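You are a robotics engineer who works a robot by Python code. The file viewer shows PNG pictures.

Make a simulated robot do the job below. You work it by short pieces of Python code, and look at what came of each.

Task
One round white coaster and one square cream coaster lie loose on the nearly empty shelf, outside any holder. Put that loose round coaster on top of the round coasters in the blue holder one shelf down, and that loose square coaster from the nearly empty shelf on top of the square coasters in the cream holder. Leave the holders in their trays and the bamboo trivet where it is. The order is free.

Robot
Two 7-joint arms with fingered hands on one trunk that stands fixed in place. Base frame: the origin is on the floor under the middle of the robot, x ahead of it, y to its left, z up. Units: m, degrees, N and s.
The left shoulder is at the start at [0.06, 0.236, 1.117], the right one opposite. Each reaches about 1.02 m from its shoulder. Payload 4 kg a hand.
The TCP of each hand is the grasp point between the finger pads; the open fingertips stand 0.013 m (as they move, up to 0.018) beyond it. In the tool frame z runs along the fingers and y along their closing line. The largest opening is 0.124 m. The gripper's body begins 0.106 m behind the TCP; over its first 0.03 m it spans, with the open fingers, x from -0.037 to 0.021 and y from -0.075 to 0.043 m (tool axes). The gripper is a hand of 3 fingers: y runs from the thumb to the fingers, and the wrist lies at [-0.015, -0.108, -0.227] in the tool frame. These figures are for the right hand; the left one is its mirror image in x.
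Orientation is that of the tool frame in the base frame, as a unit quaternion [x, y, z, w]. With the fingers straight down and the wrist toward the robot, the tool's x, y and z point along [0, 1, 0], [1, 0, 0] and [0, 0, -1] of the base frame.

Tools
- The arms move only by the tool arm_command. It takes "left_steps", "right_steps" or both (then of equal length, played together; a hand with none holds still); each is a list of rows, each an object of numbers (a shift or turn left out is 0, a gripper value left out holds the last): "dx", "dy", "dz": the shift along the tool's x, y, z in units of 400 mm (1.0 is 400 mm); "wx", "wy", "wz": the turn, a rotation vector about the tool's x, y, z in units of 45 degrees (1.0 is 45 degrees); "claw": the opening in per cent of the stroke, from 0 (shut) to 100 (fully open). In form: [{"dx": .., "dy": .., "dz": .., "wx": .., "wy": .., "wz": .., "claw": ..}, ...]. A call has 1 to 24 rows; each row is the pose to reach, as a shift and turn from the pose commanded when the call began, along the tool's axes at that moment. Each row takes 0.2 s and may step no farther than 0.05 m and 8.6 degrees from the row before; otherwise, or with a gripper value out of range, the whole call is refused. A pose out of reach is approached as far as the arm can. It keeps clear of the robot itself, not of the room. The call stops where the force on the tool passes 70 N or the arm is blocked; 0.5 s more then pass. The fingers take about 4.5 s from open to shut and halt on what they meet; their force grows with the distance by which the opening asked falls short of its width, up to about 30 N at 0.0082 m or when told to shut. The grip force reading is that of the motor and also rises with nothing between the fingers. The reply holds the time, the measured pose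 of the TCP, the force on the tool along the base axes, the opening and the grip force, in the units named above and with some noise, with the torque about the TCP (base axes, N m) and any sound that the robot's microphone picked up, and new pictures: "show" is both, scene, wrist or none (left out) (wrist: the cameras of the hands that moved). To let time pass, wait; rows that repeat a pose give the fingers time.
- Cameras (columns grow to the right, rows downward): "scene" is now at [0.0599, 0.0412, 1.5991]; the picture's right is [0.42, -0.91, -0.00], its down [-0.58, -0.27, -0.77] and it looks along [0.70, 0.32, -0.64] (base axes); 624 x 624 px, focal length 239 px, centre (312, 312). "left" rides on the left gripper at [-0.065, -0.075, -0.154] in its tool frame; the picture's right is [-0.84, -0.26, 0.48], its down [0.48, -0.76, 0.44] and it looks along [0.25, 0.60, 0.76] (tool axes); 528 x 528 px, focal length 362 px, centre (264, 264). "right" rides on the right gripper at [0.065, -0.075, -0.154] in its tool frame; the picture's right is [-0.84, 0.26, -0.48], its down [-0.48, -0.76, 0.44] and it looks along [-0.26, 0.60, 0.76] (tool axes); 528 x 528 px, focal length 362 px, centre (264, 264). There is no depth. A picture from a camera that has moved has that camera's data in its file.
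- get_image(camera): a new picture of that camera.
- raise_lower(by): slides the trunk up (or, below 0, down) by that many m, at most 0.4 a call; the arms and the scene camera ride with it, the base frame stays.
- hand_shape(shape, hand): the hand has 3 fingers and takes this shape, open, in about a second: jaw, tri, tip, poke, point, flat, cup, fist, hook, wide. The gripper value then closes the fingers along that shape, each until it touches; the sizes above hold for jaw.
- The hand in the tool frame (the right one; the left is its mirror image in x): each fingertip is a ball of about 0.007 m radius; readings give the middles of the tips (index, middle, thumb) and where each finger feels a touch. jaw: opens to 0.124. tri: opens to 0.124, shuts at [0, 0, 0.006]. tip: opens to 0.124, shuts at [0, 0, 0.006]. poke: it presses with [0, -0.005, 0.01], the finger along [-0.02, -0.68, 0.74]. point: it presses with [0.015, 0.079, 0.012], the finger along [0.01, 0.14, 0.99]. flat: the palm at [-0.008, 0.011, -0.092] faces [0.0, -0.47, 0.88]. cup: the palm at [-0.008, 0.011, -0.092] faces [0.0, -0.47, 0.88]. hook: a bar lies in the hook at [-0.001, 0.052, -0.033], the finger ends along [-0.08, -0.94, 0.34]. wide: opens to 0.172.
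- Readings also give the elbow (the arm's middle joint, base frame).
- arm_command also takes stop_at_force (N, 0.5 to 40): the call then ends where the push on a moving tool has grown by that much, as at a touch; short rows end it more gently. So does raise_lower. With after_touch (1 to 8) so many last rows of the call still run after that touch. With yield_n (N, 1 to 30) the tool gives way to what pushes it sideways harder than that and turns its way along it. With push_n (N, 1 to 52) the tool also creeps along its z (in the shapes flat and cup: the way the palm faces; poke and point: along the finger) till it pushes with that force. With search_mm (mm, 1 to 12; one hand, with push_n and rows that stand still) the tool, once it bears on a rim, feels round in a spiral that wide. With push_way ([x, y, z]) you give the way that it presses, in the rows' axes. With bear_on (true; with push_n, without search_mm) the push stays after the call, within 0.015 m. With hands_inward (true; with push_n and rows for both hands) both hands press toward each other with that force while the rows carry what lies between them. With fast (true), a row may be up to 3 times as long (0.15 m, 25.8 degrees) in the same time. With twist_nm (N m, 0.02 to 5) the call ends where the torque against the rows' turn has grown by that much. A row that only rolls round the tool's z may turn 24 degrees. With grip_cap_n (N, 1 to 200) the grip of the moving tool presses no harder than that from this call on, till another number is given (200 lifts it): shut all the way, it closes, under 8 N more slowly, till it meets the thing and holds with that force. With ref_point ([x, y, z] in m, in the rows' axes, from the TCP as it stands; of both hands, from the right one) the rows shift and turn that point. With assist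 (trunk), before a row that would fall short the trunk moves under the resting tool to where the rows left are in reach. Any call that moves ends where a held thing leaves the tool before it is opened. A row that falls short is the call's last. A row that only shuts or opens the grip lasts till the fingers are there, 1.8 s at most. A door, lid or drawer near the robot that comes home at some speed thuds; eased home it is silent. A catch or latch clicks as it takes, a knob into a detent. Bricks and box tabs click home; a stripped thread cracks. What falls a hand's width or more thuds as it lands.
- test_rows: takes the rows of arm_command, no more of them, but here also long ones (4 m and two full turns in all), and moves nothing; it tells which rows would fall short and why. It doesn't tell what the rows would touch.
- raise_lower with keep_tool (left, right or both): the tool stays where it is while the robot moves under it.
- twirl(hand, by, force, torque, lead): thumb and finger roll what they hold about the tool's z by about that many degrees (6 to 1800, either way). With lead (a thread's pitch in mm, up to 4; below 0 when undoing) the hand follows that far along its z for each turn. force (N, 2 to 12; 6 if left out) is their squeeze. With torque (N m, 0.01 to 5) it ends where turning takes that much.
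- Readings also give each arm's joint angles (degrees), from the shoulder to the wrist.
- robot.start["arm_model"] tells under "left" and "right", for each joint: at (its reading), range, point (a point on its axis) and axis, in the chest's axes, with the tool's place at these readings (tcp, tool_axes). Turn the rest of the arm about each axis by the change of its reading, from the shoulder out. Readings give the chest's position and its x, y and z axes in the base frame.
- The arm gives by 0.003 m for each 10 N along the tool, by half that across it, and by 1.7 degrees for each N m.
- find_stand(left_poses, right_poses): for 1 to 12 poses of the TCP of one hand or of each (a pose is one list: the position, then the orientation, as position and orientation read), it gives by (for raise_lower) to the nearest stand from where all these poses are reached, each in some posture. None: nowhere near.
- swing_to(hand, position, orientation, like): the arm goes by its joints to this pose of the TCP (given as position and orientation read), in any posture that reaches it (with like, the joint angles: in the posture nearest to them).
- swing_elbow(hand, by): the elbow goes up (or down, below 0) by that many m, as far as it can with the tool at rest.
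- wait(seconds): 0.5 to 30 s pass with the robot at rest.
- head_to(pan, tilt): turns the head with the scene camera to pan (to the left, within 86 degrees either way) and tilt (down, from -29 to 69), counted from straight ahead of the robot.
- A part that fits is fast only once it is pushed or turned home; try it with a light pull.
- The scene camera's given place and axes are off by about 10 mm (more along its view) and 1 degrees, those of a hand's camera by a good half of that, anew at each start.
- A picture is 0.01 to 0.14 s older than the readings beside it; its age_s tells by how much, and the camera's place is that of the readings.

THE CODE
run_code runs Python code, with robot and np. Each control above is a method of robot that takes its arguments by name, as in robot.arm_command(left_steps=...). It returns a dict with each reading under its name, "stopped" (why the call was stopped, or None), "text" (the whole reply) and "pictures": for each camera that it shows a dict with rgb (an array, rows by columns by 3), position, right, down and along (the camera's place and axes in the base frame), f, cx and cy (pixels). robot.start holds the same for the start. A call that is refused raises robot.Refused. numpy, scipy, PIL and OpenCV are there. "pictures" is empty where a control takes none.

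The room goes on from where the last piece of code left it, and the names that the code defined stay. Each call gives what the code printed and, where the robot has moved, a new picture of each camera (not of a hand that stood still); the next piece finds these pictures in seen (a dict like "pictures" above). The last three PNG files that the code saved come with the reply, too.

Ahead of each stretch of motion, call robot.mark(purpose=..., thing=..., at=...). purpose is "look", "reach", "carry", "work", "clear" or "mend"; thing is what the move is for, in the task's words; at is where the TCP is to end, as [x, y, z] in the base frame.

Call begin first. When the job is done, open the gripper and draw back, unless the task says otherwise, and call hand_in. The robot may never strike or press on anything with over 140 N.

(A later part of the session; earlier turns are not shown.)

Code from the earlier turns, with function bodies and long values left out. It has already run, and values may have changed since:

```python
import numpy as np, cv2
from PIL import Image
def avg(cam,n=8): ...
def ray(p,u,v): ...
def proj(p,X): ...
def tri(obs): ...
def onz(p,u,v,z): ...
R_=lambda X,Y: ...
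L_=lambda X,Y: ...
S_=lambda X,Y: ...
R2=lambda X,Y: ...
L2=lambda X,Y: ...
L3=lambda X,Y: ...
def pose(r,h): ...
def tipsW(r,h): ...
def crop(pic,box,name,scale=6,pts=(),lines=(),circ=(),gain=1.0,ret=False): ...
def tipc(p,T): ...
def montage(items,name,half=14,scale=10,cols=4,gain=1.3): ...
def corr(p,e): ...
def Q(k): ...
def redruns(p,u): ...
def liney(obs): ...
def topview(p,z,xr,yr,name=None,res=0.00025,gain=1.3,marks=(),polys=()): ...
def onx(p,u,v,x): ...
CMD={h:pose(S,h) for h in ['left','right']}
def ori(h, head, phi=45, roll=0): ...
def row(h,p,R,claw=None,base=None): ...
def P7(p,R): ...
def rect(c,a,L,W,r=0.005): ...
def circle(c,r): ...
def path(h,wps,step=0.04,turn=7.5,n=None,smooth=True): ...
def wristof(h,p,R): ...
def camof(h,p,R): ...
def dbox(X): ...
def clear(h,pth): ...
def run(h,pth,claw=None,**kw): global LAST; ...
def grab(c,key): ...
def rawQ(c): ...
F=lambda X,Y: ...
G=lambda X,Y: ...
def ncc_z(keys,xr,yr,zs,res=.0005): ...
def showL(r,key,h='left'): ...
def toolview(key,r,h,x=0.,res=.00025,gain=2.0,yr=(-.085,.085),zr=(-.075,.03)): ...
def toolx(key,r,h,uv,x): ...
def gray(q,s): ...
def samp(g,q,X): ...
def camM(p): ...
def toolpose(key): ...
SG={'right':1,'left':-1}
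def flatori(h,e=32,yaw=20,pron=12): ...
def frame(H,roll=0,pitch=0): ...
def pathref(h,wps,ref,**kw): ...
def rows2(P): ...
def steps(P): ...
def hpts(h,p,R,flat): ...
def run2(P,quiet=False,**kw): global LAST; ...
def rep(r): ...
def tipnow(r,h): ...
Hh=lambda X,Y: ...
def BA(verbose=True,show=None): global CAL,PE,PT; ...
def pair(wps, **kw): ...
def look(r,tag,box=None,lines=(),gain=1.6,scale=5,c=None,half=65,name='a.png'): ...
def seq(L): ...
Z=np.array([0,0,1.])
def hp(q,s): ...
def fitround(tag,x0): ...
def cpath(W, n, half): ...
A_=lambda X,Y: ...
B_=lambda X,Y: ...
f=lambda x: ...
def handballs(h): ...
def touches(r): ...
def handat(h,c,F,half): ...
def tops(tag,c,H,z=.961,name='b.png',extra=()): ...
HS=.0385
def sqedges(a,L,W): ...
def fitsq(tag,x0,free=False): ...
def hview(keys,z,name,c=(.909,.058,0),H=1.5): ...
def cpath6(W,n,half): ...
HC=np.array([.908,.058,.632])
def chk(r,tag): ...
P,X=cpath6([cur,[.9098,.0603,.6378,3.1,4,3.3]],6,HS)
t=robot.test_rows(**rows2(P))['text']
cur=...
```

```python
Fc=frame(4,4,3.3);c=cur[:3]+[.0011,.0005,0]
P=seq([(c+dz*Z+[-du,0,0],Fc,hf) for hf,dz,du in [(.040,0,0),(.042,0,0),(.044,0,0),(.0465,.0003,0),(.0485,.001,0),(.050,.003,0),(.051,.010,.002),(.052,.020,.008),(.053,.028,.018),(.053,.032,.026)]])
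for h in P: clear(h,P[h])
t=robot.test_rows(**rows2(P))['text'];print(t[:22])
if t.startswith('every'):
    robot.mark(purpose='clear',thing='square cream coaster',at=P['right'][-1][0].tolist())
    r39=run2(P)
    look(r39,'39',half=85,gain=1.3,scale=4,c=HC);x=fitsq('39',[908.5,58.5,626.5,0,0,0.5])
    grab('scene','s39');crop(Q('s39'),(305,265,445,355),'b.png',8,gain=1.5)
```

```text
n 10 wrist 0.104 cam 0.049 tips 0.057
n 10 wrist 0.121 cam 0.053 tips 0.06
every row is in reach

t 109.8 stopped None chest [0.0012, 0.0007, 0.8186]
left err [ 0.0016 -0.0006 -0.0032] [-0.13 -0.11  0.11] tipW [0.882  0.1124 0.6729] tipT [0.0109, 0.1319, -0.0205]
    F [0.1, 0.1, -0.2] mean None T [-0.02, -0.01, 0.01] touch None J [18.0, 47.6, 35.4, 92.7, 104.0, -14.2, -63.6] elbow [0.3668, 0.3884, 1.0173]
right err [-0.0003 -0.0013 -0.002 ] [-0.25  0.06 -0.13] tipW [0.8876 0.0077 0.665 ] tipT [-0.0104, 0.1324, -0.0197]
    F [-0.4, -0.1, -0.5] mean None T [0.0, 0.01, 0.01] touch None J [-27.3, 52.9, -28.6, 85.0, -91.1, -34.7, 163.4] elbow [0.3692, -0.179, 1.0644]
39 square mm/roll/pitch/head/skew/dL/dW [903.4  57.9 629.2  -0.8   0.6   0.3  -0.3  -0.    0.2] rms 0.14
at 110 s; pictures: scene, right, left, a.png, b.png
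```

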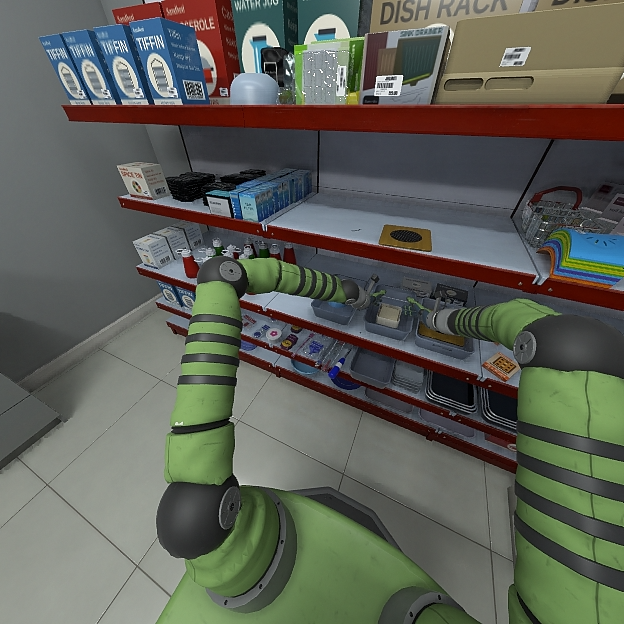

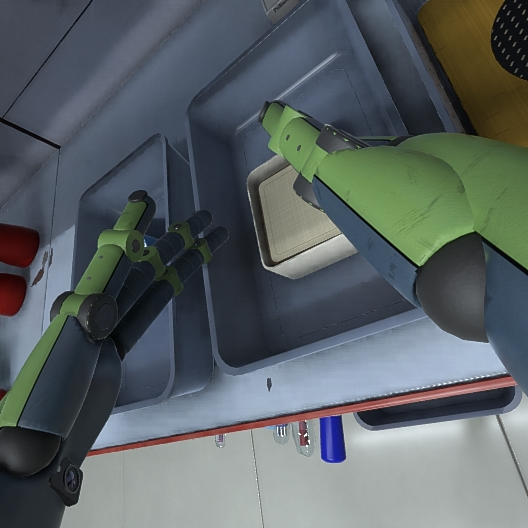

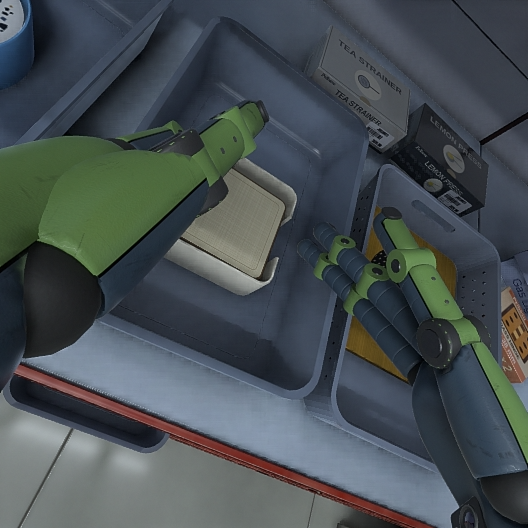

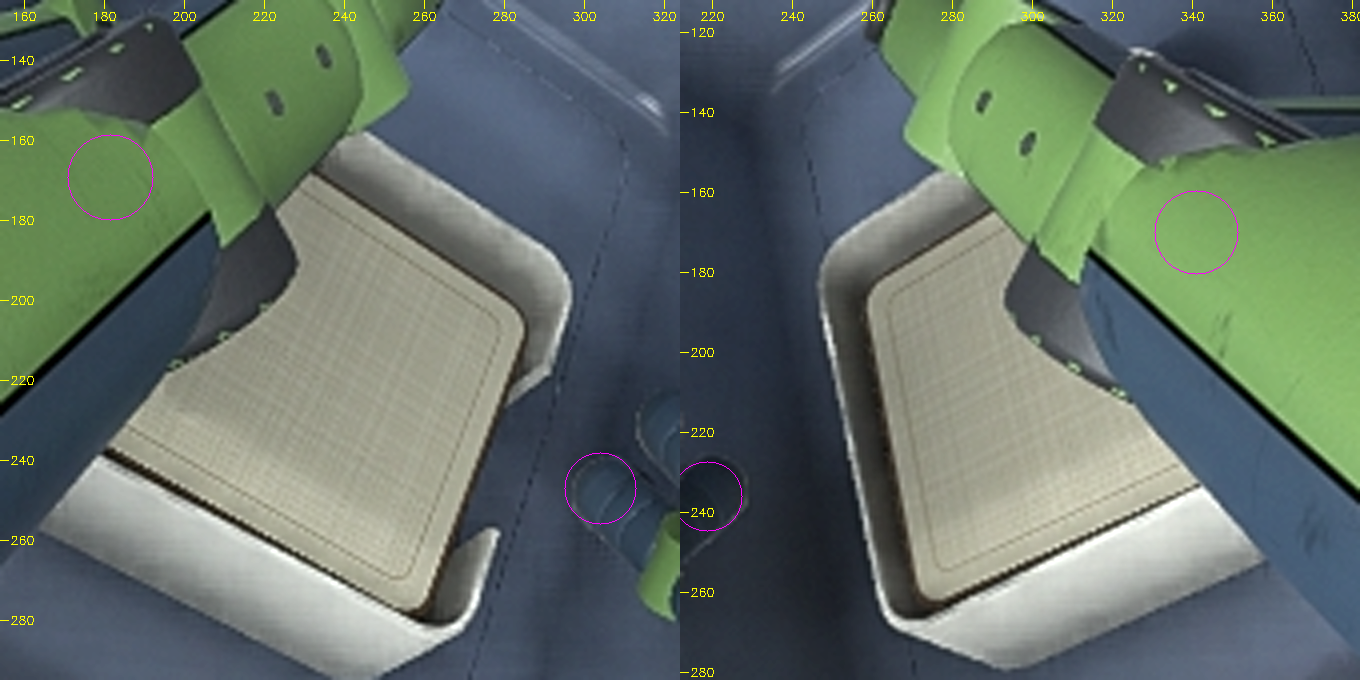

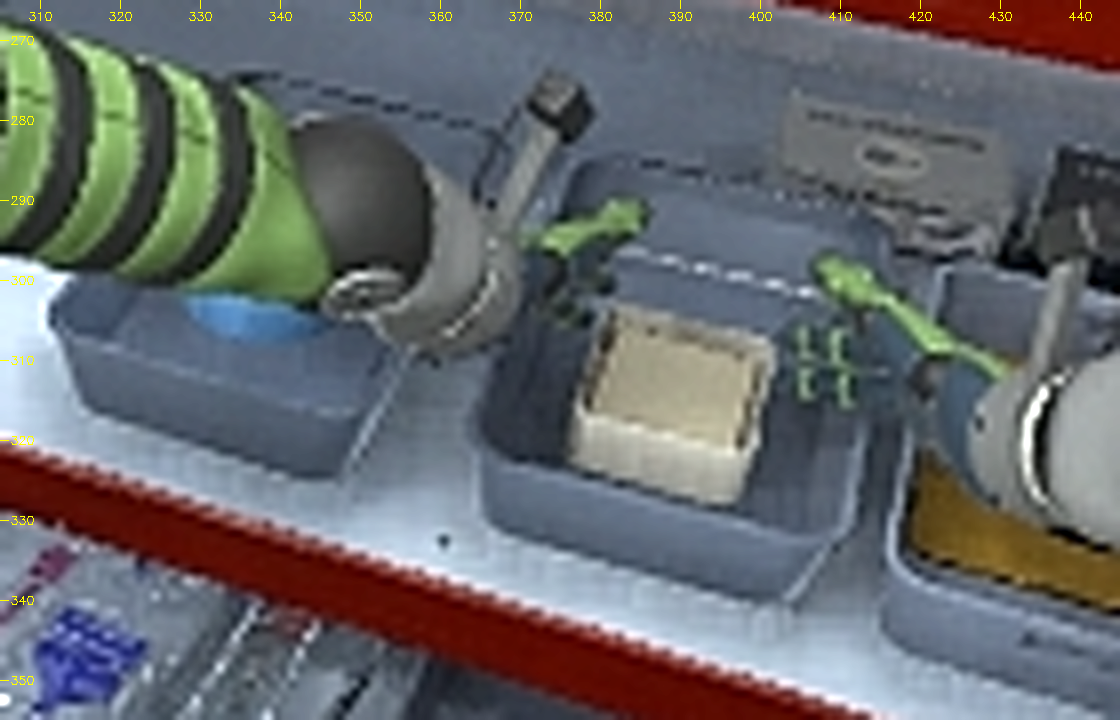

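```python
P=pair([(np.array([.80,.07,.70]),frame(2,2,2),.065),(np.array([.70,.085,.73]),frame(0),.085)],step=.025,turn=5)
steps(P)
for h in P: clear(h,P[h])
t=robot.test_rows(**rows2(P))['text'];print(t[:22])
if t.startswith('every'):
    robot.mark(purpose='clear',thing='square cream coaster',at=P['right'][-1][0].tolist())
    r40=run2(P)
    for h in ['left','right','scene']: grab(h,h[0]+'40')
    crop(Q('s40'),(290,205,480,365),'a.png',6,gain=1.4)
    Image.fromarray(np.hstack([topview(Q(k),.956,(.80,1.06),(-.04,.2),res=.0006,gain=1.3) for k in ['right','r34','s40']])).save('b.png')
    Image.fromarray(np.vstack([topview(Q(k),.64,(.74,1.05),(-.1,.42),res=.0008,gain=1.4) for k in ['left','r40','s40']])).save('c.png')
```

```text
right max step 0.0233 0.8
left max step 0.0249 0.8
n 10 wrist 0.124 cam 0.068 tips 0.054
n 10 wrist 0.147 cam 0.077 tips 0.056
every row is in reach

t 112.3 stopped None chest [0.001, 0.0008, 0.8173]
left err [ 0.0012 -0.0022 -0.0026] [-0.11  0.08  0.16] tipW [0.7    0.1676 0.7297] tipT [0.0109, 0.1319, -0.0205]
    F [-0.5, -0.2, -0.3] mean None T [0.02, 0.02, 0.03] touch None J [6.1, 15.8, 5.8, 127.6, 105.7, 16.0, -57.2] elbow [0.2054, 0.3754, 1.1628]
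right err [-0.     -0.0031 -0.0013] [-0.01  0.05  0.03] tipW [ 0.6996 -0.0014  0.7294] tipT [-0.0104, 0.1324, -0.0197]
    F [0.3, 0.0, -0.1] mean None T [0.03, -0.01, -0.03] touch None J [-47.0, 28.9, -33.9, 124.2, -56.1, -23.5, 125.1] elbow [0.2257, -0.213, 1.1798]
at 112 s; pictures: scene, right, left, a.png, b.png, c.png
```

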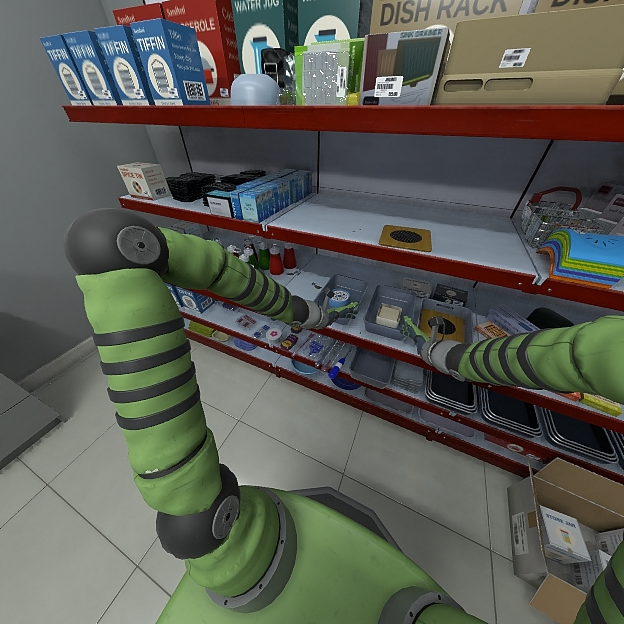

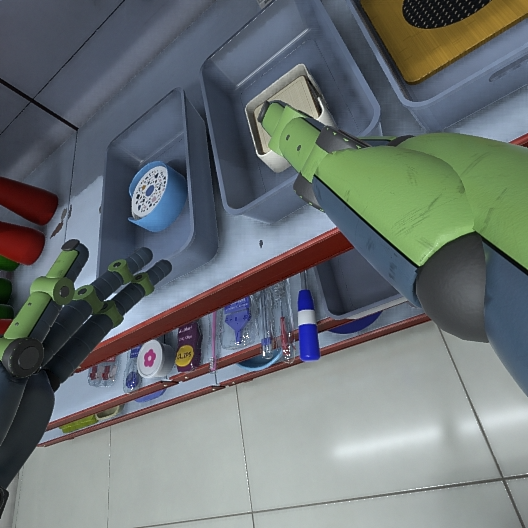

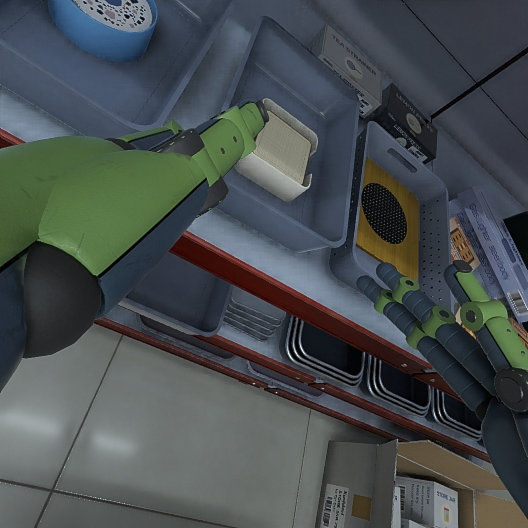

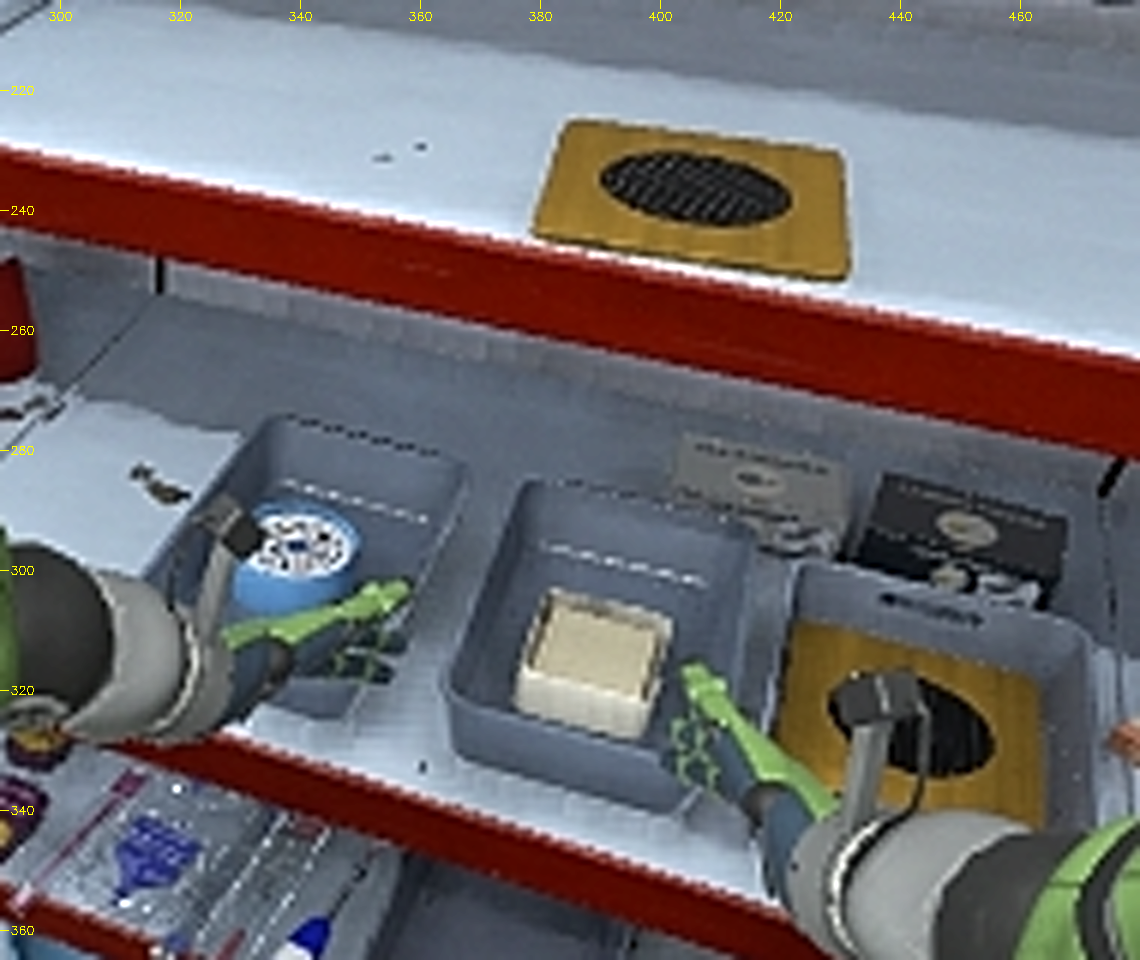

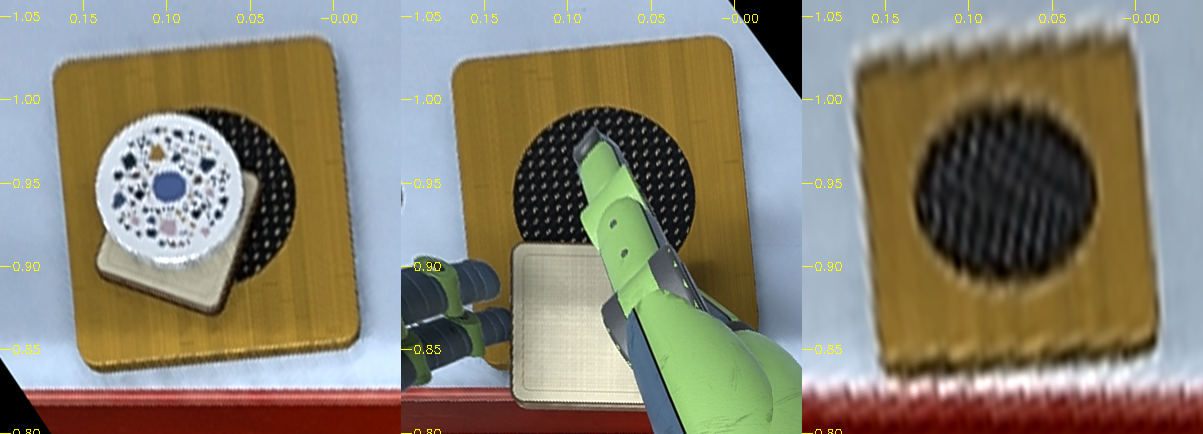

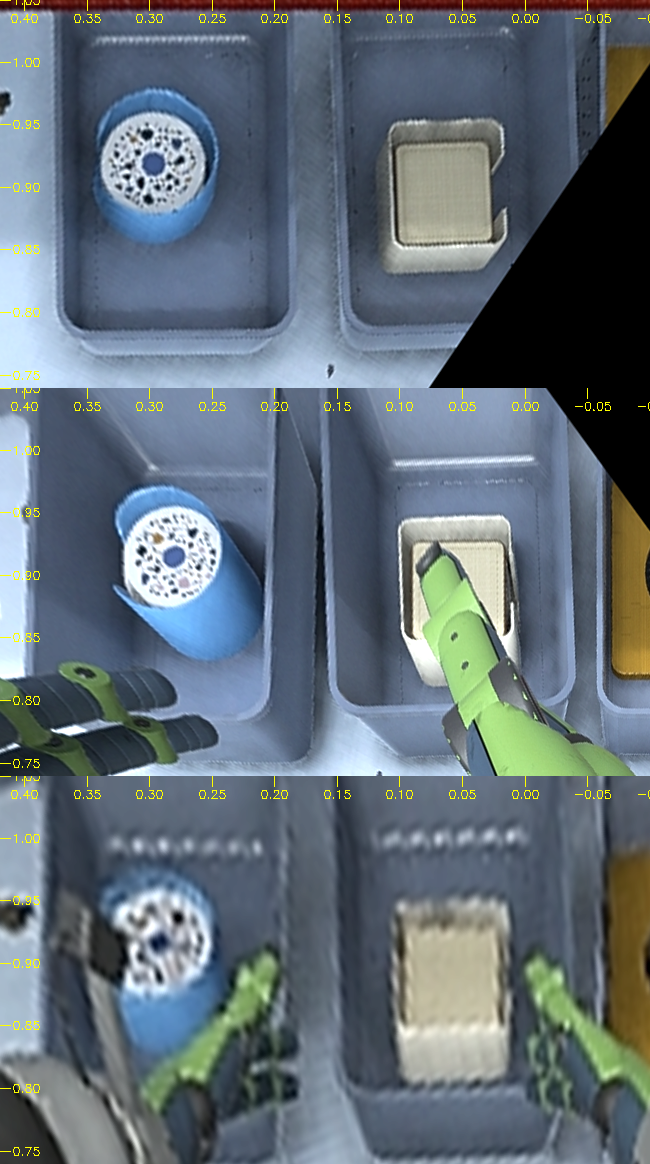

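Request:
hand_in()

```text
Handed in.
```

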